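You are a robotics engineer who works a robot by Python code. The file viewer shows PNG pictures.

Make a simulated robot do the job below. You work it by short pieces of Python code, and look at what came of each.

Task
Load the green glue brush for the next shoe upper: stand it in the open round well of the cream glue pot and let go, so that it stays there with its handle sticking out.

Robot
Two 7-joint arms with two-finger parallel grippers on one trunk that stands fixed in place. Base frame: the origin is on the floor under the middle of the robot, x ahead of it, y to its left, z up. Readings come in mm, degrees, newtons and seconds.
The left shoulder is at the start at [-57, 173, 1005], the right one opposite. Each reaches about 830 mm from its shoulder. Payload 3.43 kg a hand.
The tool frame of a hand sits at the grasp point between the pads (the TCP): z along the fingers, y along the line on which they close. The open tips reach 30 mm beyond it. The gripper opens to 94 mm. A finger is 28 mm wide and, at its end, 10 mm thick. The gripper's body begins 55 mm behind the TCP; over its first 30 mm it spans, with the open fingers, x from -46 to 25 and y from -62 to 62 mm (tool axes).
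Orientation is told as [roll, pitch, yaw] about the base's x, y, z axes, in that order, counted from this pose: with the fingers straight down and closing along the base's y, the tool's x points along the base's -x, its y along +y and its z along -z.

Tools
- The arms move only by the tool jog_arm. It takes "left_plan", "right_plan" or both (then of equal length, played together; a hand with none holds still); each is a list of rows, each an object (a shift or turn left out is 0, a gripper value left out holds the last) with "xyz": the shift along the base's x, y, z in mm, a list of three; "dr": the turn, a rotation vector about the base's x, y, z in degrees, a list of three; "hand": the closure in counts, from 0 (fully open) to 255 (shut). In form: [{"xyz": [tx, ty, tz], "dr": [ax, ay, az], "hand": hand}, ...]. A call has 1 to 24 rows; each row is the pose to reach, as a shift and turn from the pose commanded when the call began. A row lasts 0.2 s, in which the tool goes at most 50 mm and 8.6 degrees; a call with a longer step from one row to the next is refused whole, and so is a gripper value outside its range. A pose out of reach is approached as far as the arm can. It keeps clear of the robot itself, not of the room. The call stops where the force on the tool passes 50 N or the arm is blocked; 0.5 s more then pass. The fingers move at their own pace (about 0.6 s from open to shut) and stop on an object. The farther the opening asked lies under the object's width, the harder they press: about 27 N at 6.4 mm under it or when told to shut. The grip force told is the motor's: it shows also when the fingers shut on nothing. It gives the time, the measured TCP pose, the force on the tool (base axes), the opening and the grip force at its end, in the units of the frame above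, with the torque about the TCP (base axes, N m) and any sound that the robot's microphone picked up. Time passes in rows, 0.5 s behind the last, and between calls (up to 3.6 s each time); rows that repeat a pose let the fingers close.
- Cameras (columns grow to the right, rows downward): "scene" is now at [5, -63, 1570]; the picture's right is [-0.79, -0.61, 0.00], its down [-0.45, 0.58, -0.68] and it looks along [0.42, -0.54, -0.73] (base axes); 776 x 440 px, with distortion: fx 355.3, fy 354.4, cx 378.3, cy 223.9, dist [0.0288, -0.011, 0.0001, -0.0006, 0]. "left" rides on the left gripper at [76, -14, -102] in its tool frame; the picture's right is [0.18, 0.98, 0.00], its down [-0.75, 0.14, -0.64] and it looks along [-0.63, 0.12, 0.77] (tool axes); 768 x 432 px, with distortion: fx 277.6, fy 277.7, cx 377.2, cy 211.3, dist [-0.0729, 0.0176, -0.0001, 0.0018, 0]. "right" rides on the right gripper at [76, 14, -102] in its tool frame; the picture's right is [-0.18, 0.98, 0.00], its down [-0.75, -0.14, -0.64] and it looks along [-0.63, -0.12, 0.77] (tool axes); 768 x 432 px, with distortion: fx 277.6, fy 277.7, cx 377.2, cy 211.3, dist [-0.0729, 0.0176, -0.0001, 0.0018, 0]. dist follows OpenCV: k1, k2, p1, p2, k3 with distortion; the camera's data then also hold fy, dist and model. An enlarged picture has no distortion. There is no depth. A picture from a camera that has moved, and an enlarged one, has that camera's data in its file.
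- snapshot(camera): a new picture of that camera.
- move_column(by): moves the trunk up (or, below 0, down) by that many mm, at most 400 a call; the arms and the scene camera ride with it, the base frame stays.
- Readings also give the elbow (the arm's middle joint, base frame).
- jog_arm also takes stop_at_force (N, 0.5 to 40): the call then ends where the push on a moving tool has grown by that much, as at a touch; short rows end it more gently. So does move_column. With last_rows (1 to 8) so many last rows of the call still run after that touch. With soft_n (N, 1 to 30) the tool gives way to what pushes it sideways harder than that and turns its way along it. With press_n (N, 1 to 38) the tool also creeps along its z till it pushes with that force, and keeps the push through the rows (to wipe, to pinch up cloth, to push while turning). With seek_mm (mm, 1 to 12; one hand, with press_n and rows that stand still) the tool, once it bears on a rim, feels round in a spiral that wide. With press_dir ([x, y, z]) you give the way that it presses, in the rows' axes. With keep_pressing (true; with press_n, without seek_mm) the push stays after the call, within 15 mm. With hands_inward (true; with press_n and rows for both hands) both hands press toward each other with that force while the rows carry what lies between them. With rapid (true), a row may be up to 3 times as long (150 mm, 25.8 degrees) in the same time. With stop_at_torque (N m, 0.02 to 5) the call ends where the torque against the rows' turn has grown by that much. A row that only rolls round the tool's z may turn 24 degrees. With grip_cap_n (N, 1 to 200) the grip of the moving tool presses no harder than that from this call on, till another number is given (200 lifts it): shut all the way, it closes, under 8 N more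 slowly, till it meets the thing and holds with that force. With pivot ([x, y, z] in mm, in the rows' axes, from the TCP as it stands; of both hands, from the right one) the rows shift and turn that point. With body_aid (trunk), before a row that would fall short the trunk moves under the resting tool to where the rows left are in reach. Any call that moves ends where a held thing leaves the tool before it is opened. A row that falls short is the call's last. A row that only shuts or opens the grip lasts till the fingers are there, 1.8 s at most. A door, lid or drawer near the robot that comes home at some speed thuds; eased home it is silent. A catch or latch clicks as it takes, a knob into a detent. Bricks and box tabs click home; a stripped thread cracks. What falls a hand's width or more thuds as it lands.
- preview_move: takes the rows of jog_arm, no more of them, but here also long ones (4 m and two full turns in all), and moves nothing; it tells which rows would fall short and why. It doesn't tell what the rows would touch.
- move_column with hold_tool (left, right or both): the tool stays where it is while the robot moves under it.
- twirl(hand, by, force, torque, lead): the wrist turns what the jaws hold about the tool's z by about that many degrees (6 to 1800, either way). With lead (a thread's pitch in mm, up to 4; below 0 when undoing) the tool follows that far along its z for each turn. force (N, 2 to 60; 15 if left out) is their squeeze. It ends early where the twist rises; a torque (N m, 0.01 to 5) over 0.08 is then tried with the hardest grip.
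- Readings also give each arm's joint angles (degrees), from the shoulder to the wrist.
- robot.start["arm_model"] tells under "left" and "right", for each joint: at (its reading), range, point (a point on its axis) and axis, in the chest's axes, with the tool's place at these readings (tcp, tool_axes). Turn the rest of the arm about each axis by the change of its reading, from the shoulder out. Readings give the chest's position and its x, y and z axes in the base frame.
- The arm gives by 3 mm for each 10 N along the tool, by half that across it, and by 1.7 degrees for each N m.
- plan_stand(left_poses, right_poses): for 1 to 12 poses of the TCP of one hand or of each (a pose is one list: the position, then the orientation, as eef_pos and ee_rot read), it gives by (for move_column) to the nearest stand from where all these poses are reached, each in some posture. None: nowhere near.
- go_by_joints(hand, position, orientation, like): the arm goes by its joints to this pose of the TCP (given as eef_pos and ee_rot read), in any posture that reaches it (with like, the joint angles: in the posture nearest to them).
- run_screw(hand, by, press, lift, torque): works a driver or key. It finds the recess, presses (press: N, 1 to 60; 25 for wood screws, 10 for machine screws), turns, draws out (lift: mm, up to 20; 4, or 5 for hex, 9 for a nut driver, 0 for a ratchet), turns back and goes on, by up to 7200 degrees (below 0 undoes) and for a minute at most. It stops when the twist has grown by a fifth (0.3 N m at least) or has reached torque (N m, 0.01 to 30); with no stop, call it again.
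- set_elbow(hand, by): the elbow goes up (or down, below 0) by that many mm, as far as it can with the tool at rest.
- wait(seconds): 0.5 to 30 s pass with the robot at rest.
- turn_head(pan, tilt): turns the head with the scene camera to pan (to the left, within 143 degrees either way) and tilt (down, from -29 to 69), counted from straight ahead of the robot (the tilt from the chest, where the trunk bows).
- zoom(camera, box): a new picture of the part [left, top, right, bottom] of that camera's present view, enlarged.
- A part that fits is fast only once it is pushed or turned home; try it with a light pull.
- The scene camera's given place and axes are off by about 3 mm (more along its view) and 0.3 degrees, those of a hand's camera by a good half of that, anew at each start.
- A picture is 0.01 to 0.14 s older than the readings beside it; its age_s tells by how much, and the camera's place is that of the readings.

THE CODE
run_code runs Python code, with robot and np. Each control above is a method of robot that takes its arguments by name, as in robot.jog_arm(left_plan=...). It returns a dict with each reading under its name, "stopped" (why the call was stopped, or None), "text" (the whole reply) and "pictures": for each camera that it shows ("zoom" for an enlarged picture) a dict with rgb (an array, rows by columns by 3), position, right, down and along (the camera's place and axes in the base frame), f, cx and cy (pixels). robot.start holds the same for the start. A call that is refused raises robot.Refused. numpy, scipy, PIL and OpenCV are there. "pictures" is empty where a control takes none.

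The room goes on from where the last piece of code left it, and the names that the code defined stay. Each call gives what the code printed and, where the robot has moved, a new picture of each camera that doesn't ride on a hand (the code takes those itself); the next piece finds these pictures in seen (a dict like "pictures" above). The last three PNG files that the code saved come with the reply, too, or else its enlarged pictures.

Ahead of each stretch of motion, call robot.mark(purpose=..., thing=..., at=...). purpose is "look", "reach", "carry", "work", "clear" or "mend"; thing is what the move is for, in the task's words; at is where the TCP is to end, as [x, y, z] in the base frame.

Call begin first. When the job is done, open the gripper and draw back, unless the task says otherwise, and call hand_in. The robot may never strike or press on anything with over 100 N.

Request:
begin()

```text
The code runs in /workdir/runs/start0.
time: 0.0
left_eef_pos: [296.5, -26.1, 1121.7]
left_ee_rot: [0.1, 0.0, 0.0]
left_force: [0.2, -0.1, -0.1]
left_torque: [0.0, -0.02, -0.01]
left_gripper_width: 94.1
left_grasp_force: 0.0
left_joint angles: [-45.0, 19.0, 1.4, 80.8, -20.1, 89.3, 46.8]
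left_elbow: [79.7, 180.2, 1299.5]
right_eef_pos: [277.3, -328.8, 1151.0]
right_ee_rot: [0.1, 0.0, 0.0]
right_force: [0.1, 0.1, -0.5]
right_torque: [-0.02, 0.01, 0.04]
right_gripper_width: 94.1
right_grasp_force: 0.0
right_joint angles: [17.8, -6.8, 13.5, 83.9, -17.6, 92.5, -8.1]
right_elbow: [-14.7, -274.3, 1310.8]
trunk travel left (down, up): [-282.0, 54.0]
chest position: [-86.3, -1.2, 1009.6]
chest axes: [[0.9899, 0.0002, -0.1415], [-0.0002, 1.0, 0.0], [0.1415, 0.0, 0.9899]]
head pan, tilt: [-52.1, 46.8]
at 0 s; pictures: scene
```

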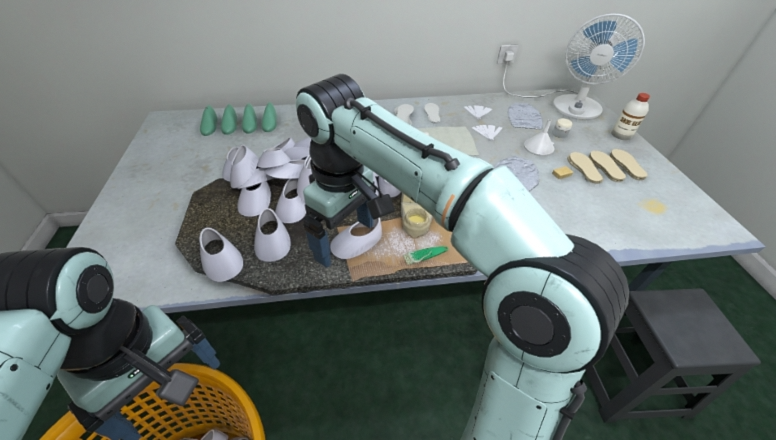

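```python
from PIL import Image
import cv2
def save(p,name):
    Image.fromarray(np.asarray(p['rgb']).astype(np.uint8)).save(name)
def info(p):
    return {k:(np.round(v,4).tolist() if k not in('model',) else v) for k,v in p.items() if k!='rgb'}
print(robot.start.keys())
z=robot.zoom(camera='scene',box=[360,185,490,285]); Z0=z['pictures']['zoom']; save(Z0,'z0.png'); print(info(Z0), Z0['rgb'].shape)
r=robot.snapshot(camera='right'); R0=r['pictures']['right']; save(R0,'r0.png'); print(info(R0))
l=robot.snapshot(camera='left'); L0=l['pictures']['left']; save(L0,'l0.png')
S0=robot.start['pictures']['scene']; print(info(S0))
print(robot.start['arm_model'])
```

```text
dict_keys(['stopped', 'text', 'time', 'left_eef_pos', 'left_ee_rot', 'left_force', 'left_torque', 'left_gripper_width', 'left_grasp_force', 'left_joint angles', 'left_elbow', 'right_eef_pos', 'right_ee_rot', 'right_force', 'right_torque', 'right_gripper_width', 'right_grasp_force', 'right_joint angles', 'right_elbow', 'trunk travel left (down, up)', 'chest position', 'chest axes', 'head pan, tilt', 'pictures', 'arm_model'])
{'position': [5.0, -63.0, 1570.0], 'right': [-0.7888, -0.6147, 0.0], 'down': [-0.4482, 0.5752, -0.6843], 'along': [0.4206, -0.5397, -0.7292], 'f': 1568.8, 'cx': 182.2, 'cy': 172.1, 'age_s': 0.03} (443, 776, 3)
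{'position': [200.5, -313.5, 1254.1], 'right': [0.183, 0.9832, 0.0007], 'down': [0.7541, -0.1408, 0.6416], 'along': [0.6308, -0.1169, -0.7671], 'f': 277.6, 'cx': 377.2, 'cy': 211.3, 'fy': 277.7, 'dist': [-0.0729, 0.0176, -0.0001, 0.0018, 0.0], 'model': 'radial', 'age_s': 0.043}
{'position': [5.0, -63.0, 1570.0], 'right': [-0.7888, -0.6147, 0.0], 'down': [-0.4482, 0.5752, -0.6843], 'along': [0.4206, -0.5397, -0.7292], 'f': 355.3, 'cx': 378.3, 'cy': 223.9, 'fy': 354.4, 'dist': [0.0288, -0.011, 0.0001, -0.0006, 0.0], 'model': 'radial', 'age_s': 0.03}
{'left': {'at': [-45.05, 19.0, 1.38, 80.84, -20.12, 89.26, 46.83], 'range': [[-129.0, 129.0], [-84.0, 118.0], [-147.0, 147.0], [2.0, 147.0], [-164.0, 164.0], [-115.0, 115.0], [-172.0, 172.0]], 'point': [[30.0, 119.2, -148.5], [30.0, 173.4, 0.0], [52.2, 183.9, 93.6], [127.3, 181.4, 309.3], [196.3, 120.0, 351.6], [333.8, -27.6, 368.7], [343.7, -27.6, 299.4]], 'axis': [[0.0, 0.3429, 0.9394], [0.7077, 0.6637, -0.2423], [-0.23, -0.1078, -0.9672], [0.7235, 0.6457, -0.244], [-0.6792, 0.7292, -0.0843], [0.7219, 0.6843, 0.1032], [-0.1416, 0.0002, 0.9899]], 'slides': [False, False, False, False, False, False, False], 'tcp': [362.8, -27.6, 165.8], 'tool_axes': [[-0.9899, -0.0002, -0.1416], [-0.0002, 1.0, -0.0002], [0.1416, -0.0002, -0.9899]]}, 'right': {'at': [17.84, -6.82, 13.48, 83.86, -17.56, 92.53, -8.12], 'range': [[-129.0, 129.0], [-84.0, 118.0], [-147.0, 147.0], [2.0, 147.0], [-164.0, 164.0], [-115.0, 115.0], [-172.0, 172.0]], 'point': [[30.0, -119.2, -148.5], [30.0, -173.4, 0.0], [19.1, -203.1, 91.4], [28.7, -276.1, 307.7], [113.6, -299.9, 358.2], [310.5, -328.4, 395.4], [320.4, -328.4, 326.1]], 'axis': [[0.0, 0.3429, -0.9394], [0.3063, 0.8942, 0.3264], [-0.113, -0.3063, 0.9452], [0.0775, 0.9457, 0.3158], [0.9728, -0.1411, 0.1837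], [0.1397, 0.99, 0.0202], [0.1416, 0.0002, -0.9899]], 'slides': [False, False, False, False, False, False, False], 'tcp': [339.5, -328.4, 192.5], 'tool_axes': [[-0.9899, -0.0001, -0.1416], [-0.0002, 1.0, 0.0001], [0.1416, 0.0002, -0.9899]]}}
at 0 s; pictures: z0.png, r0.png, l0.png
```

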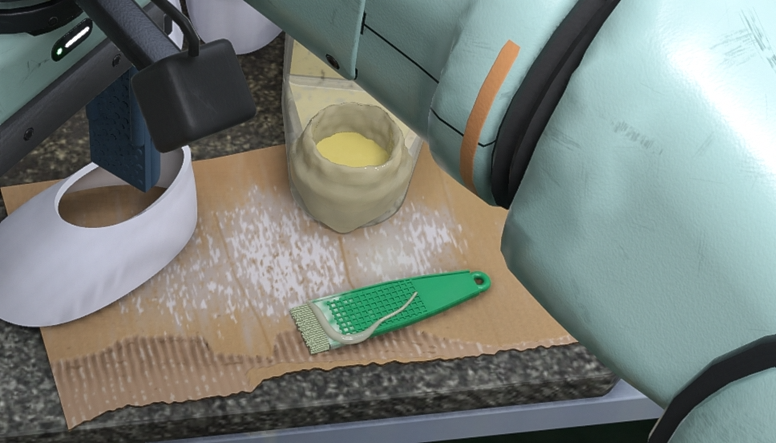

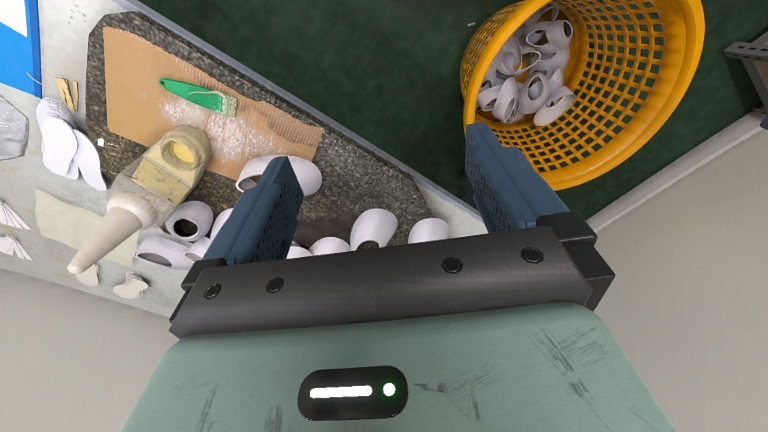

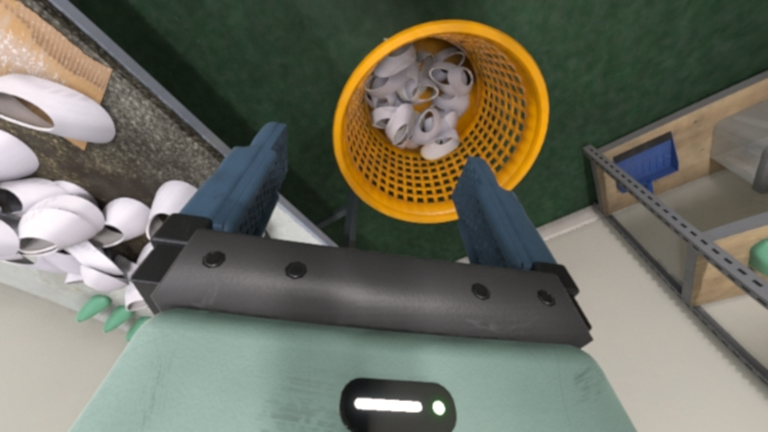

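```python
z=robot.zoom(camera='right',box=[140,60,260,128]); ZR1=z['pictures']['zoom']; save(ZR1,'zr1.png'); print(info(ZR1), ZR1['rgb'].shape)
z=robot.zoom(camera='right',box=[50,115,290,280]); ZR2=z['pictures']['zoom']; save(ZR2,'zr2.png'); print(info(ZR2), ZR2['rgb'].shape)
z=robot.zoom(camera='scene',box=[395,235,460,272]); ZS1=z['pictures']['zoom']; save(ZS1,'zs1.png'); print(info(ZS1), ZS1['rgb'].shape)
```

```text
{'position': [200.5, -313.5, 1254.1], 'right': [0.183, 0.9832, 0.0007], 'down': [0.7541, -0.1408, 0.6416], 'along': [0.6308, -0.1169, -0.7671], 'f': 1575.8, 'cx': 1445.5, 'cy': 917.5, 'age_s': 0.043} (435, 768, 3)
{'position': [200.5, -313.5, 1254.1], 'right': [0.183, 0.9832, 0.0007], 'down': [0.7541, -0.1408, 0.6416], 'along': [0.6308, -0.1169, -0.7671], 'f': 674.9, 'cx': 923.8, 'cy': 253.9, 'age_s': 0.043} (435, 768, 3)
{'position': [5.0, -63.0, 1570.0], 'right': [-0.7888, -0.6147, 0.0], 'down': [-0.4482, 0.5752, -0.6843], 'along': [0.4206, -0.5397, -0.7292], 'f': 4243.0, 'cx': -199.4, 'cy': -132.8, 'age_s': 0.03} (443, 776, 3)
at 0 s; pictures: zr1.png, zr2.png, zs1.png
```

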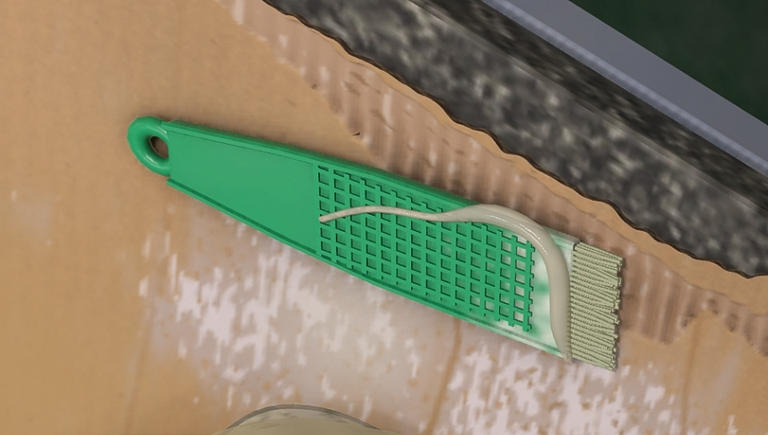

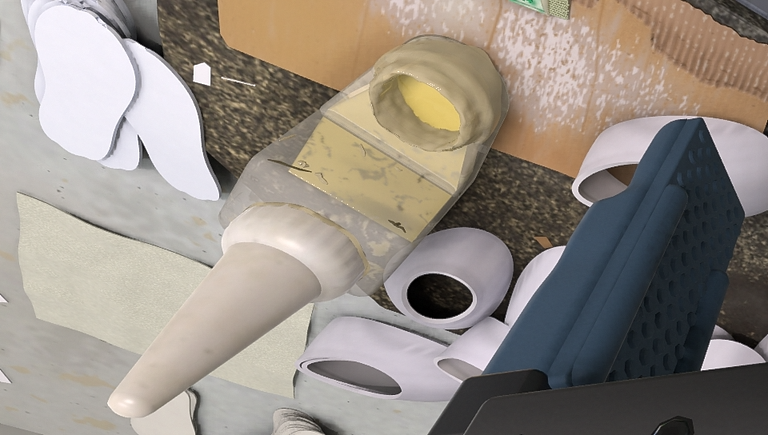

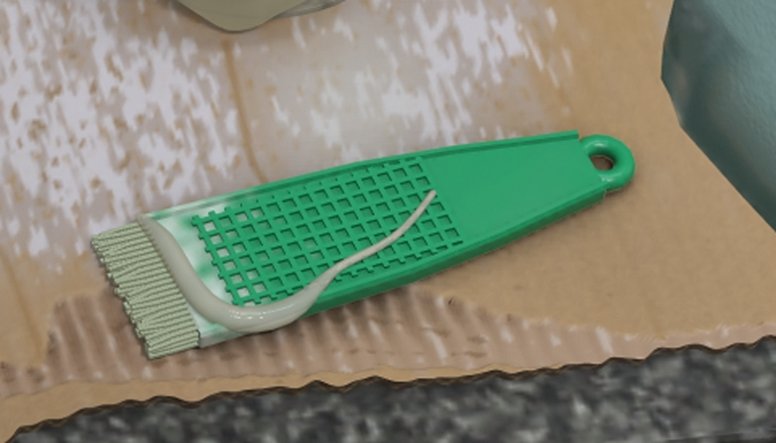

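```python
def ray(p,u,v):
    if 'dist' in p and p.get('dist') is not None:
        K=np.array([[p['f'],0,p['cx']],[0,p.get('fy',p['f']),p['cy']],[0,0,1]])
        x,y=cv2.undistortPoints(np.array([[[u,v]]],float),K,np.array(p['dist'],float))[0,0]
    else:
        x,y=(u-p['cx'])/p['f'],(v-p['cy'])/p['f']
    d=np.array(p['right'])*x+np.array(p['down'])*y+np.array(p['along'])
    return np.array(p['position'],float),d/np.linalg.norm(d)
def tri(*obs):
    A=np.zeros((3,3));b=np.zeros(3);rs=[]
    for p,u,v in obs:
        o,d=ray(p,u,v);M=np.eye(3)-np.outer(d,d);A+=M;b+=M@o;rs.append((o,M))
    X=np.linalg.solve(A,b)
    return X,[float(np.linalg.norm(M@(X-o))) for o,M in rs]
def onz(p,u,v,z):
    o,d=ray(p,u,v);return o+d*(z-o[2])/d[2]
def proj(p,X):
    X=np.atleast_2d(X)-np.array(p['position'])
    c=np.stack([X@np.array(p[k]) for k in('right','down','along')],1)
    if p.get('dist') is not None:
        K=np.array([[p['f'],0,p['cx']],[0,p.get('fy',p['f']),p['cy']],[0,0,1]])
        return cv2.projectPoints(c,np.zeros(3),np.zeros(3),K,np.array(p['dist'],float))[0][:,0]
    return np.stack([c[:,0]/c[:,2]*p['f']+p['cx'],c[:,1]/c[:,2]*p['f']+p['cy']],1)
np.set_printoptions(precision=1,suppress=True)
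for n,a,b in [('hole',(157,146),(601,161)),('glue end',(321,219),(434,192)),('bristle far corner',(616,369),(92,238)),('bristle near',(622,259),(148,352)),('neck far',(168,184),(577,132)),('neck near',(168,122),(605,188)),('grid near',(318,163),(465,244)),('grid far',(319,257),(420,156))]:
    print(n,*tri((ZR1,*a),(ZS1,*b)))
z=robot.zoom(camera='right',box=[135,115,235,180]); ZR3=z['pictures']['zoom']; save(ZR3,'zr3.png')
z=robot.zoom(camera='scene',box=[382,198,452,240]); ZS3=z['pictures']['zoom']; save(ZS3,'zs3.png')
```

```text
hole [ 249.5 -687.6  780.7] [1.025107319086878, 1.0251073190867435]
glue end [ 274.3 -650.9  786.2] [0.9383462841463982, 0.9383462841458996]
bristle far corner [ 326.3 -584.7  795.4] [0.1955504227476747, 0.19555042274794007]
bristle near [ 298.9 -568.9  791.3] [0.19169856405189678, 0.191698564051916]
neck far [ 259.1 -692.7  779.4] [1.1737361561208806, 1.1737361561206512]
neck near [ 244.7 -681.1  780.2] [1.2866433923955611, 1.2866433923955414]
grid near [ 261.2 -644.4  783.2] [0.8753382060680803, 0.8753382060681464]
grid far [ 284.3 -661.5  781.8] [1.0490388576591474, 1.0490388576590415]
at 0 s; pictures: zr3.png, zs3.png
```

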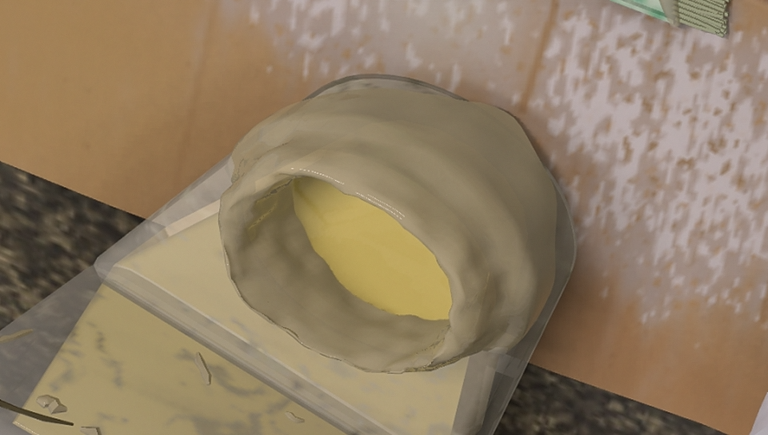

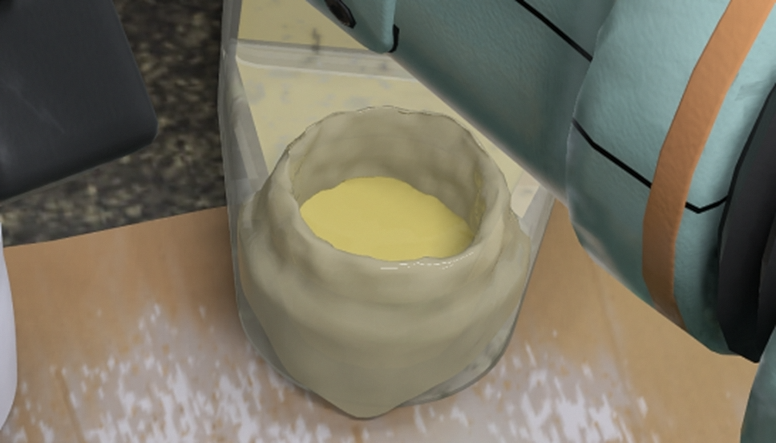

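```python
from scipy.optimize import least_squares
from scipy.spatial.transform import Rotation as Rot
rimS=[(288,150),(310,125),(345,111),(390,106),(430,114),(465,130),(484,165),(486,205),(474,243),(440,258),(385,260),(340,250),(308,228),(293,190)]
rimR=[(227,250),(235,215),(262,190),(295,176),(335,186),(380,207),(420,240),(447,280),(451,320),(432,360),(385,372),(330,357),(280,328),(243,293)]
def fitrim(obs,x0=(345,-690,845,24)):
    def res(x):
        return [np.linalg.norm(onz(p,u,v,x[2])[:2]-x[:2])-x[3] for p,pts in obs for u,v in pts]
    s=least_squares(res,x0);return s.x,np.std(s.fun)
print(fitrim([(ZS3,rimS),(ZR3,rimR)]))
for zz in (900,950,1000,1050): print('spout tip',onz(ZR2,125,403,zz))
for zz in (860,880,900): print('spout base',onz(ZR2,290,255,zz))
print('card corner',tri((S0,351,281),(R0,323,128),(L0,112,69)))
print('card corner',tri((Z0,68,430),(R0,323,128),(L0,112,69)))
R00=np.diag([-1.,1,-1])
def Rof(rpy): return Rot.from_euler('xyz',rpy,degrees=True).as_matrix()@R00
def rpyof(R): return Rot.from_matrix(R@R00.T).as_euler('xyz',degrees=True)
def Rt(yaw,pitch): return Rof([0,pitch,yaw])
for a in (0,15,25,35):
    R=Rt(60,-a); print(a,R[:,2])
    p=np.array([267,-657,782])-28*R[:,2]
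    print(robot.plan_stand(right_poses=[list(p)+list(rpyof(R))])['text'])
    for yaw in (60,90,120):
        R=Rt(yaw,90-a); p=np.array([345,-690,885])-25*R[:,2]
        print('   ',yaw,R[:,2],robot.plan_stand(right_poses=[list(p)+list(rpyof(R))])['text'])
z=robot.zoom(camera='scene',box=[270,175,430,275]); save(z['pictures']['zoom'],'a.png')
z=robot.zoom(camera='scene',box=[150,300,270,380]); save(z['pictures']['zoom'],'b.png')
```

```text
(array([ 358.2, -697.8,  838.4,   29. ]), np.float64(2.49335722599162))
spout tip [  528.9 -1055.3   900. ]
spout tip [ 482.6 -950.5  950. ]
spout tip [ 436.2 -845.8 1000. ]
spout tip [ 389.8 -741.  1050. ]
spout base [ 437.  -848.3  860. ]
spout base [ 425.  -821.2  880. ]
spout base [ 413. -794.  900.]
card corner (array([ 394.1, -450.8,  756. ]), [6.893502277076449, 4.173616532683113, 3.3364798070435584])
card corner (array([ 393.7, -452.3,  752.6]), [3.76266988698942, 2.4358234850605203, 1.629561496685303])
0 [ 0.  0. -1.]
by: 0.0
solution.py:74: UserWarning: Gimbal lock detected. Setting third angle to zero since it is not possible to uniquely determine all angles.
    60 [-0.5 -0.9 -0. ] by: None
    90 [-0. -1. -0.] by: 0.0
    120 [ 0.5 -0.9 -0. ] by: 0.0
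15 [ 0.1  0.2 -1. ]
by: None
    60 [-0.5 -0.8 -0.3] by: None
    90 [-0.  -1.  -0.3] by: 0.0
    120 [ 0.5 -0.8 -0.3] by: 0.0
25 [ 0.2  0.4 -0.9]
by: None
    60 [-0.5 -0.8 -0.4] by: None
    90 [-0.  -0.9 -0.4] by: 0.0
    120 [ 0.5 -0.8 -0.4] by: 0.0
35 [ 0.3  0.5 -0.8]
by: None
    60 [-0.4 -0.7 -0.6] by: None
    90 [-0.  -0.8 -0.6] by: 0.0
    120 [ 0.4 -0.7 -0.6] by: 0.0
at 0 s; pictures: scene, a.png, b.png
```

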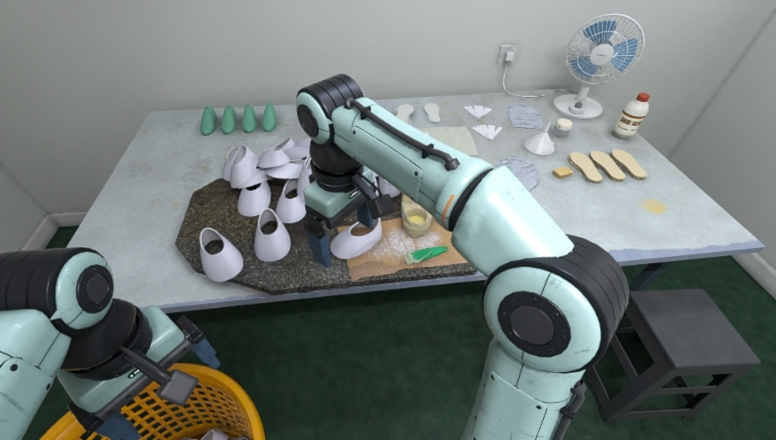

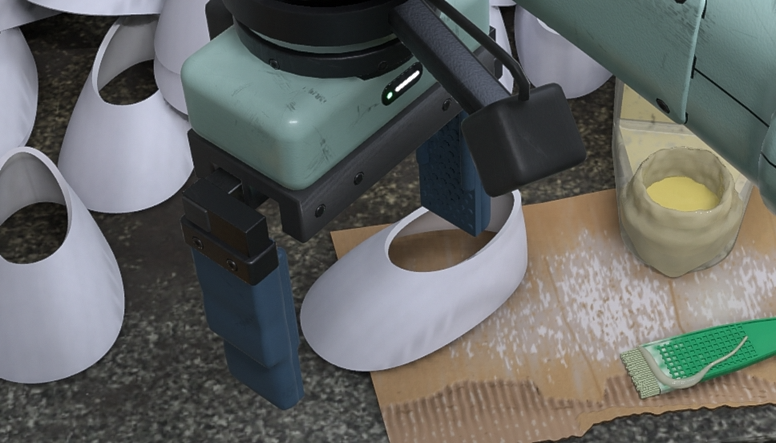

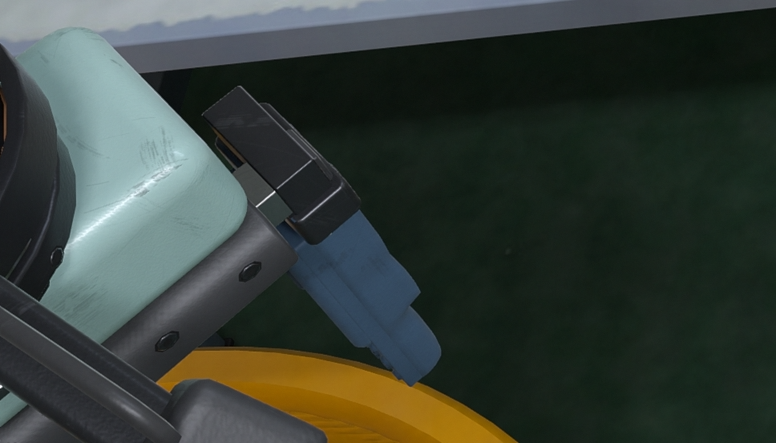

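```python
z=robot.zoom(camera='scene',box=[325,245,405,291]); ZS4=z['pictures']['zoom']; save(ZS4,'a.png')
z=robot.zoom(camera='right',box=[230,85,350,153]); ZR4=z['pictures']['zoom']; save(ZR4,'b.png')
z=robot.zoom(camera='left',box=[0,0,180,102]); ZL4=z['pictures']['zoom']; save(ZL4,'c.png')
```

```text
at 0 s; pictures: a.png, b.png, c.png
```

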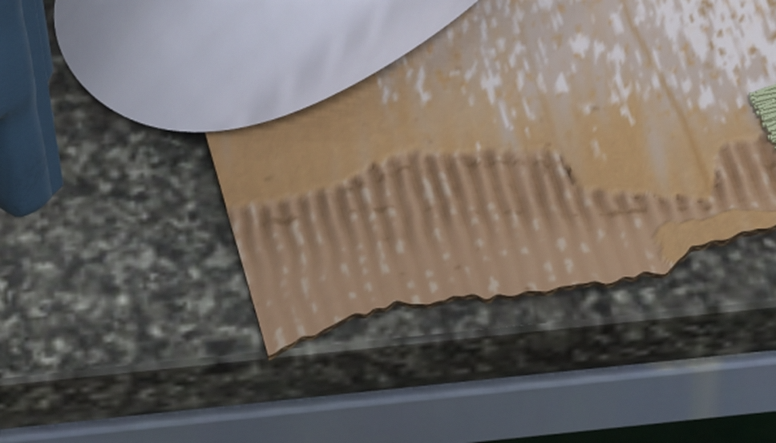

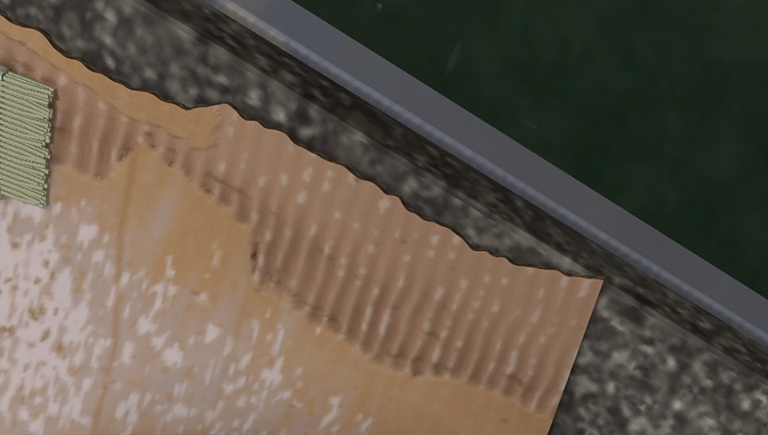

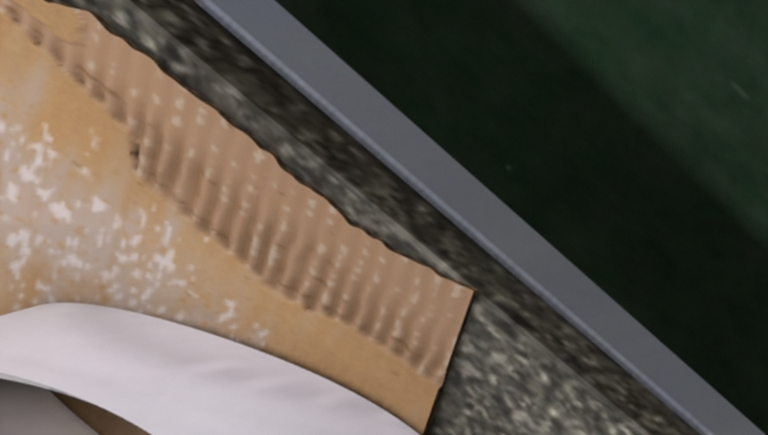

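```python
for s,r,l in [((269,357),(603,279),(474,290)),((568,172),(254,255),(134,156))]:
    print(tri((ZS4,*s),(ZR4,*r),(ZL4,*l)),tri((ZR4,*r),(ZL4,*l)),tri((ZS4,*s),(ZR4,*r)),sep='\n')
for zz in (760,770,780):
    print(zz,[onz(ZR1,*a,zz) for a in [(157,146),(616,369),(622,259),(318,163),(319,257)]])
    print(zz,[onz(ZS1,*a,zz) for a in [(601,161),(92,238),(148,352),(465,244),(420,156)]])
AM=robot.start['arm_model']['right']
def fk(q,st=robot.start):
    T=np.eye(4);pts=[]
    for i in range(7):
        p=np.array(AM['point'][i]);a=np.array(AM['axis'][i]);a=a/np.linalg.norm(a)
        pts.append(T[:3,:3]@p+T[:3,3])
        R=Rot.from_rotvec(a*np.radians(q[i]-AM['at'][i])).as_matrix()
        M=np.eye(4);M[:3,:3]=R;M[:3,3]=p-R@p;T=T@M
    C=np.array(st['chest axes']).T;c=np.array(st['chest position'])
    P=C@(T[:3,:3]@np.array(AM['tcp'])+T[:3,3])+c
    R=C@T[:3,:3]@np.array(AM['tool_axes']).T
    return P,R,[C@p+c for p in pts]
print(fk(AM['at']))
P0=np.array(robot.start['right_eef_pos']);Rs=Rof(robot.start['right_ee_rot'])
def row(P,R,Pc,Rc,hand=None):
    d={'xyz':[float(x) for x in (np.array(P)-Pc)],'dr':[float(x) for x in Rot.from_matrix(R@Rc.T).as_rotvec(degrees=True)]}
    if hand is not None:d['hand']=int(hand)
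    return d
pl=[row([268,-660,920],Rt(60,0),P0,Rs),row([268,-670,850],Rt(60,0),P0,Rs),row([268,-670,790],Rt(60,0),P0,Rs)]
print(robot.preview_move(right_plan=pl)['text'])
print(robot.plan_stand(right_poses=[[268,-670,790,0,0,60]])['text'])
```

```text
(array([ 393.1, -450.8,  753.6]), [3.4902053137834566, 2.1733503913720216, 1.5517295800996314])
(array([ 392.4, -451.8,  750.5]), [0.4047141274618119, 0.4047141274619236])
(array([ 388.1, -446.3,  767.1]), [2.4832572912119164, 2.483257291212059])
(array([ 366. , -554.2,  754.4]), [3.0269006828135203, 2.395257886966355, 1.0492718635830216])
(array([ 365.4, -555.6,  751.5]), [0.9145627726812269, 0.9145627726812269])
(array([ 354.2, -537.7,  785.8]), [1.4781005602916009, 1.478100560291353])
760 [array([ 251.6, -702.6,  760. ]), array([ 336.1, -605.5,  760. ]), array([ 305.5, -586.4,  760. ]), array([ 264.3, -659.7,  760. ]), array([ 288.2, -676.1,  760. ])]
760 [array([ 256.1, -705.3,  760. ]), array([ 341. , -608.8,  760. ]), array([ 310.8, -589. ,  760. ]), array([ 268.8, -662.7,  760. ]), array([ 292.1, -679.3,  760. ])]
770 [array([ 250.6, -694.7,  770. ]), array([ 333.4, -599.5,  770. ]), array([ 303.4, -580.8,  770. ]), array([ 263. , -652.6,  770. ]), array([ 286.4, -668.8,  770. ])]
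770 [array([ 253. , -697.4,  770. ]), array([ 336.8, -602.1,  770. ]), array([ 307. , -582.5,  770. ]), array([ 265.5, -655.3,  770. ]), array([ 288.5, -671.7,  770. ])]
780 [array([ 249.6, -686.9,  780. ]), array([ 330.6, -593.6,  780. ]), array([ 301.2, -575.3,  780. ]), array([ 261.7, -645.6,  780. ]), array([ 284.6, -661.5,  780. ])]
780 [array([ 249.9, -689.5,  780. ]), array([ 332.7, -595.3,  780. ]), array([ 303.2, -576. ,  780. ]), array([ 262.3, -647.9,  780. ]), array([ 285. , -664.1,  780. ])]
(array([ 277.1, -329.5, 1152.1]), array([[-1., -0.,  0.],
       [-0.,  1.,  0.],
       [-0.,  0., -1.]]), [array([ -77.6, -120.4,  858.4]), array([ -56.6, -174.6, 1005.4]), array([ -54.4, -204.3, 1097.4]), array([ -14.3, -277.3, 1310.1]), array([  76.9, -301.1, 1348.1]), array([ 277.1, -329.5, 1357.1]), array([ 277.1, -329.5, 1287.1])])
every row is in reach
by: None
at 0 s; pictures: scene
```

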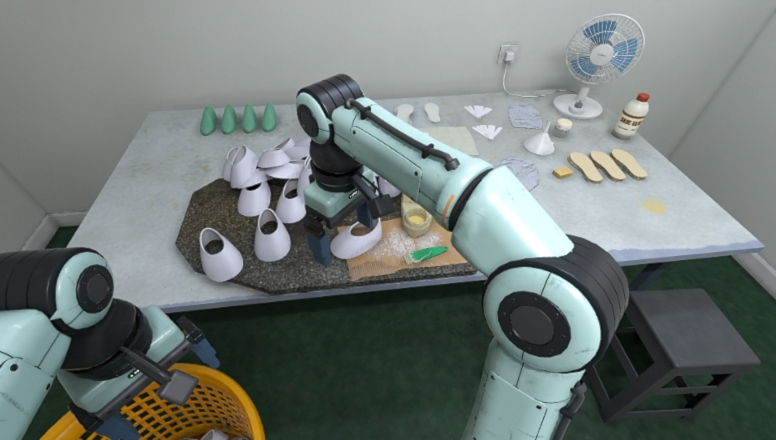

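```python
from scipy.spatial.transform import Slerp
cmdP=P0.copy();cmdR=Rs.copy()
def path(P1,R1,n,h0=None,h1=None,via=None):
    rows=[];sl=Slerp([0,1],Rot.from_matrix([cmdR,R1]))
    for i in range(1,n+1):
        s=0.5-0.5*np.cos(np.pi*i/n)
        P=cmdP+(np.array(P1)-cmdP)*s if via is None else (1-s)**2*cmdP+2*s*(1-s)*np.array(via)+s*s*np.array(P1)
        rows.append(row(P,sl(min(s,1)).as_matrix(),cmdP,cmdR,None if h1 is None else round(h0+(h1-h0)*s)))
    return rows
def show(r):
    print(r['stopped'],{k:r[k] for k in r if k.startswith('right_') or k in('time','chest position')})
Ph=np.array([269,-675,865.]);Rh=Rt(57,0)
pl=path(Ph,Rh,18,0,95,via=[272,-630,1030])
t=robot.preview_move(right_plan=pl+[row([269,-675,782],Rh,cmdP,cmdR)])['text'];print(t)
if t.startswith('every row'):
    robot.mark(purpose='reach',thing='green glue brush',at=[269,-675,783])
    r=robot.jog_arm(right_plan=pl);print(r['text']);cmdP,cmdR=Ph,Rh
    R1=robot.snapshot(camera='right')['pictures']['right'];save(R1,'r1.png');print(info(R1))
```

```text
every row is in reach
time: 4.2
left_eef_pos: [296.5, -26.0, 1121.8]
left_ee_rot: [0.1, 0.0, 0.0]
left_force: [-0.6, 0.7, -0.6]
left_torque: [-0.01, 0.0, 0.02]
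left_gripper_width: 94.1
left_grasp_force: 0.1
left_joint angles: [-45.0, 19.0, 1.4, 80.9, -20.1, 89.3, 46.8]
left_elbow: [79.7, 180.2, 1299.5]
right_eef_pos: [267.3, -675.5, 865.1]
right_ee_rot: [0.0, -0.3, 57.1]
right_force: [-0.1, -0.3, 0.4]
right_torque: [-0.03, -0.01, -0.02]
right_gripper_width: 60.4
right_grasp_force: 0.0
right_joint angles: [52.9, 41.6, -3.3, 44.0, -2.3, 73.4, -113.3]
right_elbow: [102.3, -429.9, 1122.1]
right joints allow a turn about the tool's z of: [300.0, -60.0]
trunk travel left (down, up): [-282.0, 54.0]
chest position: [-86.4, -1.2, 1009.6]
chest axes: [[0.9899, 0.0, -0.1415], [0.0, 1.0, 0.0], [0.1415, 0.0, 0.9899]]
head pan, tilt: [-52.1, 46.8]
{'position': [213.7, -730.9, 967.2], 'right': [-0.7259, 0.6879, -0.0002], 'down': [0.5269, 0.5562, 0.6426], 'along': [0.4421, 0.4663, -0.7662], 'f': 277.6, 'cx': 377.2, 'cy': 211.3, 'fy': 277.7, 'dist': [-0.0729, 0.0176, -0.0001, 0.0018, 0.0], 'model': 'radial', 'age_s': 0.045}
at 4 s; pictures: scene, r1.png
```

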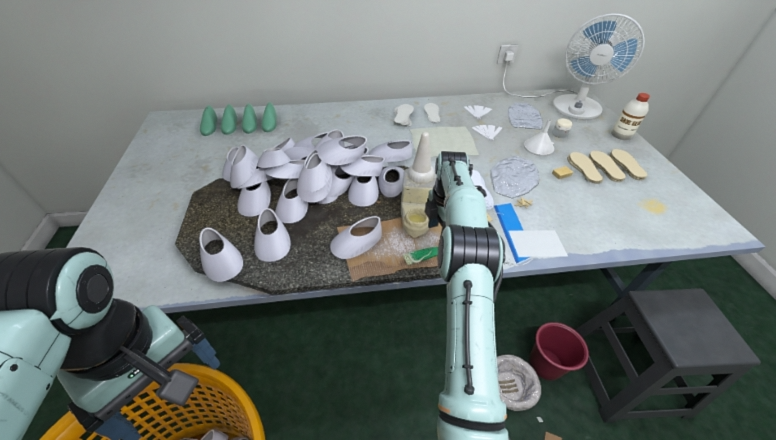

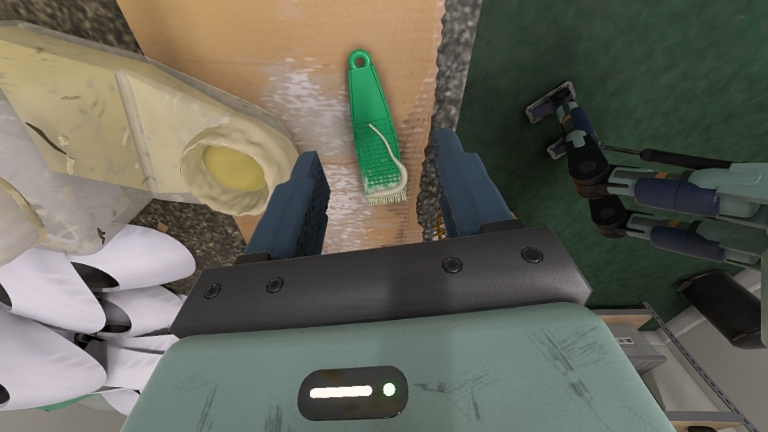

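```python
S1=seen['scene']
z=robot.zoom(camera='right',box=[220,40,530,215]); ZR5=z['pictures']['zoom']; save(ZR5,'a.png')
z=robot.zoom(camera='right',box=[130,105,340,225]); ZR6=z['pictures']['zoom']; save(ZR6,'b.png')
z=robot.zoom(camera='scene',box=[310,125,530,250]); ZS6=z['pictures']['zoom']; save(ZS6,'c.png')
```

```text
at 4 s; pictures: a.png, b.png, c.png
```

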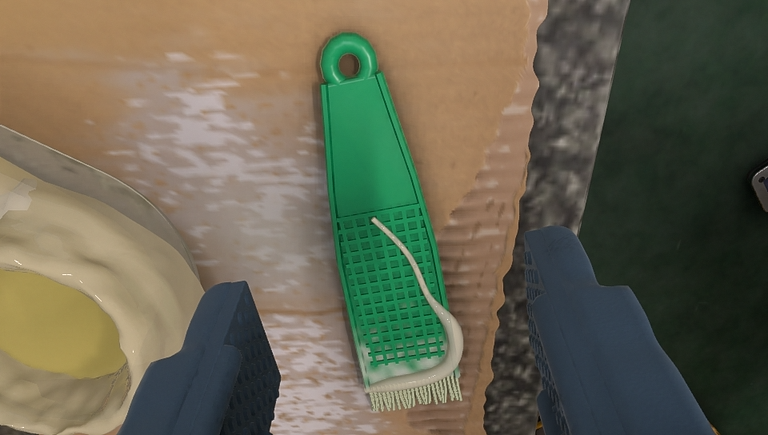

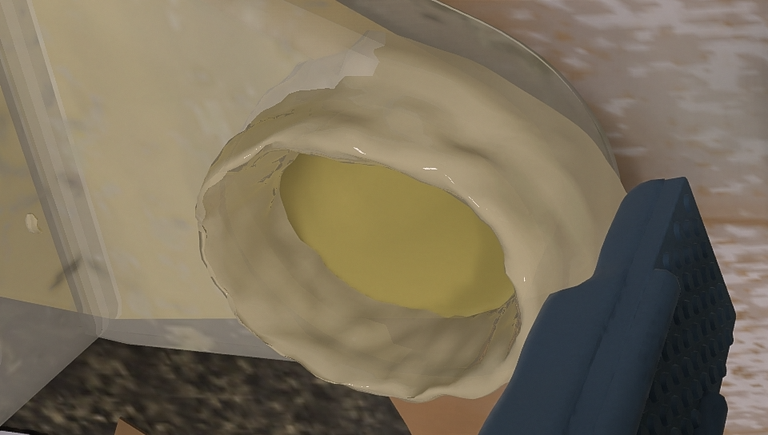

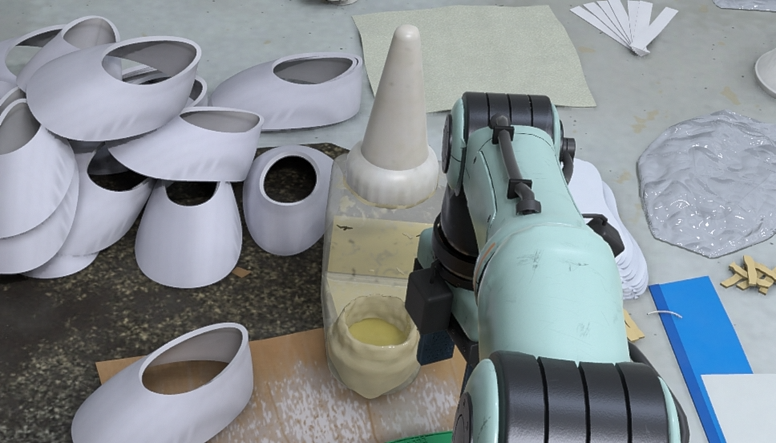

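```python
B={}
for n,a,b in [('hole',(157,146),(348,65)),('glue end',(321,219),(374,220)),('bristle far',(616,369),(375,412)),('bristle near',(622,259),(461,400)),('neck far',(168,184),(321,85)),('neck near',(168,122),(382,73)),('grid near',(318,163),(419,204)),('grid far',(319,255),(337,217)),('head far',(570,362),(366,391)),('head near',(576,243),(458,371))]:
    X,e=tri((ZR1,*a),(ZR5,*b));B[n]=X;print(n,X,np.round(e,1))
rimC=[(200,205),(222,175),(265,148),(310,153),(380,163),(440,185),(485,220),(512,275),(522,325),(500,375),(440,395),(360,388),(295,360),(240,320),(208,265)]
print(fitrim([(ZR6,rimC),(ZR3,rimR)]))
print(fitrim([(ZR6,rimC),(ZR3,rimR),(ZS3,rimS)]))
gC=[(281,185),(292,230),(320,260),(350,290),(400,308),(450,317),(500,305)]
gR=[(294,190),(302,225),(325,262),(350,292),(390,313),(440,320)]
gS=[(302,205),(335,186),(375,177),(410,187),(440,200),(470,228)]
print('glue',fitrim([(ZR6,gC),(ZR3,gR)]),fitrim([(ZR6,gC),(ZR3,gR),(ZS3,gS)]))
print('spout',tri((ZR2,125,403),(ZS6,406,32)))
x,_=fitrim([(ZR6,rimC),(ZR3,rimR)])
for p,pts in[(ZR6,rimC),(ZR3,rimR),(ZS3,rimS)]:
    print([(onz(p,u,v,x[2])[:2]-x[:2]).round().tolist() for u,v in pts])
```

```text
hole [ 252.4 -708.8  752.2] [0.1 0.1]
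glue end [ 278.7 -671.2  756.2] [0.4 0.4]
bristle far [ 338.1 -610.1  751.9] [0.3 0.3]
bristle near [ 307.1 -590.5  752.5] [0. 0.]
neck far [ 261.7 -710.8  754.6] [0.3 0.3]
neck near [ 246.8 -700.5  752.8] [0.4 0.4]
grid near [ 264.8 -664.1  753.5] [0.3 0.3]
grid far [ 288.  -679.9  754. ] [0.7 0.7]
head far [ 332.2 -621.8  754.3] [0.7 0.7]
head near [ 299.7 -602.1  751.7] [0.6 0.6]
(array([ 369.4, -726.8,  803.7,   31. ]), np.float64(0.9934252658200172))
(array([ 371.4, -727.9,  804. ,   31.1]), np.float64(2.876138351398307))
glue (array([ 371.9, -727.8,  775.1,   28. ]), np.float64(0.7003096263512033)) (array([ 373.5, -729. ,  775.4,   28. ]), np.float64(2.3332286791542933))
spout (array([ 438.1, -840.8, 1003.8]), [4.221142575235755, 4.2211425752357075])
[[6.0, -31.0], [-4.0, -31.0], [-16.0, -28.0], [-21.0, -21.0], [-28.0, -11.0], [-32.0, -1.0], [-32.0, 9.0], [-24.0, 20.0], [-15.0, 28.0], [1.0, 32.0], [16.0, 26.0], [28.0, 13.0], [30.0, -1.0], [28.0, -14.0], [19.0, -25.0]]
[[-14.0, -27.0], [-23.0, -17.0], [-29.0, -4.0], [-31.0, 8.0], [-26.0, 17.0], [-18.0, 25.0], [-7.0, 30.0], [6.0, 30.0], [18.0, 23.0], [30.0, 9.0], [31.0, -8.0], [23.0, -21.0], [12.0, -29.0], [-1.0, -32.0]]
[[37.0, 3.0], [38.0, -9.0], [33.0, -20.0], [24.0, -30.0], [13.0, -35.0], [1.0, -35.0], [-11.0, -26.0], [-20.0, -13.0], [-25.0, 2.0], [-21.0, 12.0], [-9.0, 23.0], [3.0, 27.0], [15.0, 26.0], [27.0, 16.0]]
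at 4 s; pictures: none, as the robot has not moved
```

```python
def ortho(p,c,z,half=20,res=0.4):
    g=np.arange(-half,half,res);X,Y=np.meshgrid(c[0]+g,c[1]-g)
    uv=proj(p,np.stack([X.ravel(),Y.ravel(),np.full(X.size,z)],1)).reshape(X.shape+(2,)).astype(np.float32)
    return cv2.remap(np.asarray(p['rgb']).astype(np.uint8),uv[...,0],uv[...,1],cv2.INTER_LINEAR)
def sweep(p,q,c,half=10):
    out=[]
    for z in np.arange(738,765,0.5):
        a,b=[ortho(k,c,z,half).astype(np.float32).mean(2) for k in(p,q)]
        a=cv2.GaussianBlur(a,(0,0),1.5)-cv2.GaussianBlur(a,(0,0),8);b=cv2.GaussianBlur(b,(0,0),1.5)-cv2.GaussianBlur(b,(0,0),8)
        out.append((np.corrcoef(a.ravel(),b.ravel())[0,1],z))
    return max(out)
for c in [(305,-695),(320,-670),(290,-710),(260,-635),(280,-605),(295,-645)]:
    print(c,sweep(ZR1,ZR5,c))
print(sweep(ZR4,ZR5,(350,-595)))
im=np.hstack([ortho(k,(285,-660),754,80,0.3) for k in(ZR1,ZR5)]);Image.fromarray(im).save('a.png')
tip=(B['bristle far']+B['bristle near'])/2;b=tip-B['hole'];b[2]=0;b/=np.linalg.norm(b);print(tip,np.degrees(np.arctan2(b[1],b[0])),tip-95*b,(B['grid near']+B['grid far'])/2)
G=tip-95*b;G[2]=778
print(robot.preview_move(right_plan=[row(G,Rh,cmdP,cmdR),row(G-[0,0,4],Rh,cmdP,cmdR)])['text'])
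```

```text
(305, -695) (np.float64(0.9222192361981333), np.float64(748.0))
(320, -670) (np.float64(0.9120211759653898), np.float64(748.5))
(290, -710) (np.float64(0.9392941587408078), np.float64(748.0))
(260, -635) (np.float64(0.6463277240067098), np.float64(748.0))
(280, -605) (np.float64(0.5846157283607686), np.float64(749.5))
(295, -645) (np.float64(0.6272809150817452), np.float64(756.0))
numpy/lib/_function_base_impl.py:3065: RuntimeWarning: invalid value encountered in divide
  c /= stddev[:, None]
numpy/lib/_function_base_impl.py:3066: RuntimeWarning: invalid value encountered in divide
  c /= stddev[None, :]
(np.float64(0.3751514431747361), np.float64(750.0))
[ 322.6 -600.3  752.2] 57.068080025839784 [ 271.  -680.   752.2] [ 276.4 -672.   753.8]
every row is in reach
at 4 s; pictures: scene, a.png
```

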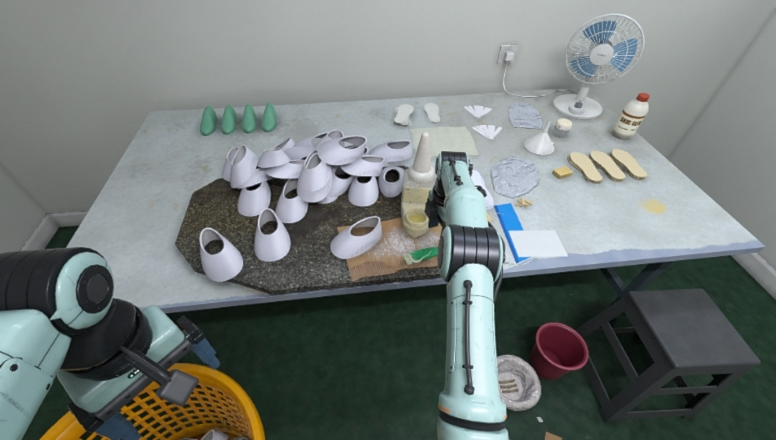

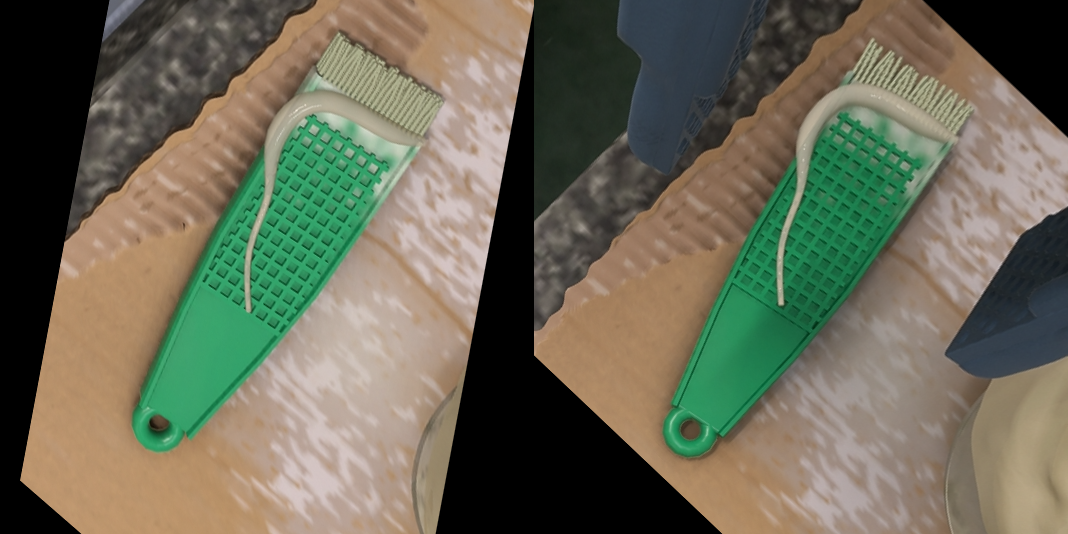

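```python
G=tip-90*b+np.array([1.2,0.3,0]);G[2]=778.8
robot.mark(purpose='reach',thing='green glue brush',at=[float(x) for x in G])
r=robot.jog_arm(right_plan=path(G,Rh,8,95,125));show(r);cmdP=G.copy()
R2=robot.snapshot(camera='right')['pictures']['right'];save(R2,'r1.png')
z=robot.zoom(camera='right',box=[200,45,550,245]); ZR7=z['pictures']['zoom']; save(ZR7,'a.png')
Pm=np.array(r['right_eef_pos']);Rm=Rof(r['right_ee_rot']);w=r['right_gripper_width']/2
print(proj(ZR7,[Pm+Rm@np.array([14,s*w,30]) for s in(-1,1)]))
print({k:proj(ZR7,v)[0] for k,v in B.items()})
```

```text
None {'time': 6.1, 'right_eef_pos': [274.6, -674.4, 783.4], 'right_ee_rot': [-0.1, -0.2, 57.1], 'right_force': [0.4, -0.7, 4.5], 'right_torque': [0.03, 0.1, -0.03], 'right_gripper_width': 49.7, 'right_grasp_force': 0.0, 'right_joint angles': [53.3, 49.7, -3.0, 43.5, -2.4, 65.7, -112.8], 'right_elbow': [114.5, -437.8, 1077.3], 'chest position': [-86.5, -0.8, 1009.6]}
[[285.9 233.5]
 [483.2 198.7]]
{'hole': array([358.8, 101.2]), 'glue end': array([390.1, 287.3]), 'bristle far': array([388. , 479.3]), 'bristle near': array([488.6, 467.8]), 'neck far': array([322. , 128.2]), 'neck near': array([403. , 112.5]), 'grid near': array([446.9, 267.5]), 'grid far': array([342.6, 283.3]), 'head far': array([376.9, 461.9]), 'head near': array([484.9, 440.3])}
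at 8 s; pictures: scene, r1.png, a.png
```

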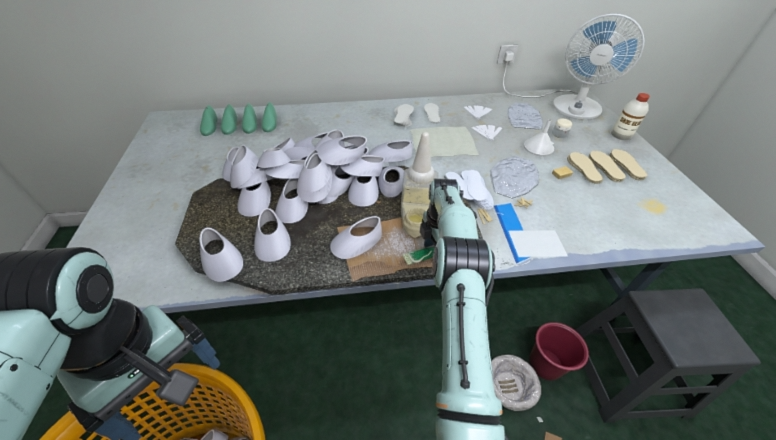

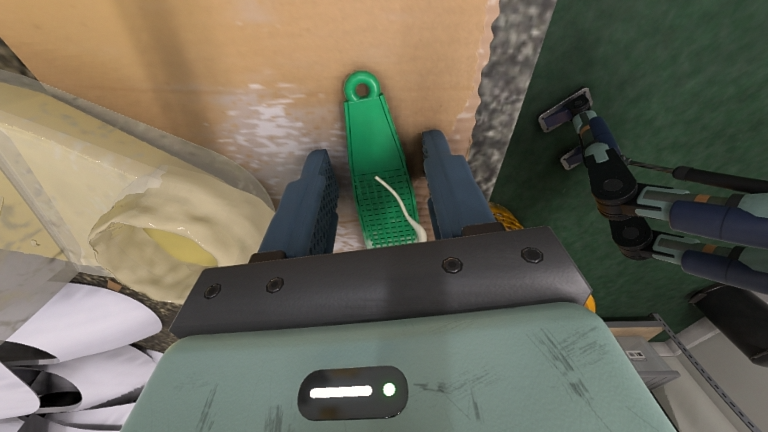

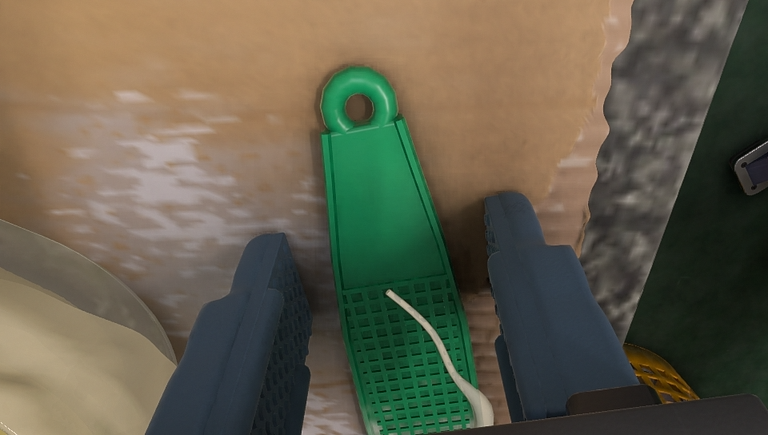

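```python
print(info(ZR7),info(R2))
s=robot.snapshot(camera='right');print(s['text'],s.keys())
for n,a,c in [('hole',(348,65),(359,107)),('glue end',(374,220),(389,292)),('neck far',(321,85),(322,134)),('neck near',(382,73),(405,119)),('grid near',(419,204),(447,274)),('grid far',(337,217),(342,289))]:
    print(n,*tri((ZR5,*a),(ZR7,*c)))
for c in [(300,-705),(290,-710),(300,-715),(245,-665),(260,-635)]:
    print(c,sweep(ZR7,ZR5,c),sweep(ZR7,ZR1,c))
z=robot.zoom(camera='right',box=[360,120,500,200]); save(z['pictures']['zoom'],'a.png')
z=robot.zoom(camera='right',box=[250,130,390,210]); save(z['pictures']['zoom'],'b.png')
z=robot.zoom(camera='scene',box=[385,215,475,267]); save(z['pictures']['zoom'],'c.png')
```

```text
{'position': [221.7, -730.8, 885.5], 'right': [-0.7243, 0.6896, 0.0002], 'down': [0.5281, 0.5545, 0.6431], 'along': [0.4432, 0.4659, -0.7659], 'f': 575.1, 'cx': 390.9, 'cy': 363.0, 'age_s': 0.038} {'position': [221.7, -730.8, 885.5], 'right': [-0.7243, 0.6896, 0.0002], 'down': [0.5281, 0.5545, 0.6431], 'along': [0.4432, 0.4659, -0.7659], 'f': 277.6, 'cx': 377.2, 'cy': 211.3, 'fy': 277.7, 'dist': [-0.0729, 0.0176, -0.0001, 0.0018, 0.0], 'model': 'radial', 'age_s': 0.028}
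taken dict_keys(['stopped', 'text', 'taken', 'pictures'])
hole [ 249.8 -710.2  766.1] [0.07908542401900041, 0.07908542401907538]
glue end [ 276.5 -673.3  763. ] [0.3653610395194889, 0.3653610395194748]
neck far [ 258.3 -712.1  768.4] [0.04736075540132394, 0.04736075540115738]
neck near [ 244.3 -702.7  768. ] [0.21747939160621996, 0.21747939160626303]
grid near [ 262.7 -667.   762.4] [0.37565213545533, 0.3756521354552573]
grid far [ 284.1 -682.4  763.9] [0.33172132054433456, 0.33172132054433606]
(300, -705) (np.float64(0.4037745934745601), np.float64(758.0)) (np.float64(0.44452835757621845), np.float64(750.0))
(290, -710) (np.float64(0.6125510203708238), np.float64(759.0)) (np.float64(0.5970479116616872), np.float64(750.0))
(300, -715) (np.float64(0.8421617962174942), np.float64(757.5)) (np.float64(0.8608320360194264), np.float64(750.0))
(245, -665) (np.float64(0.07733631831721693), np.float64(756.0)) (np.float64(0.15037563660448783), np.float64(764.5))
(260, -635) (np.float64(-0.05035862533665766), np.float64(738.0)) (np.float64(0.044502246139767644), np.float64(759.5))
at 9 s; pictures: a.png, b.png, c.png
```

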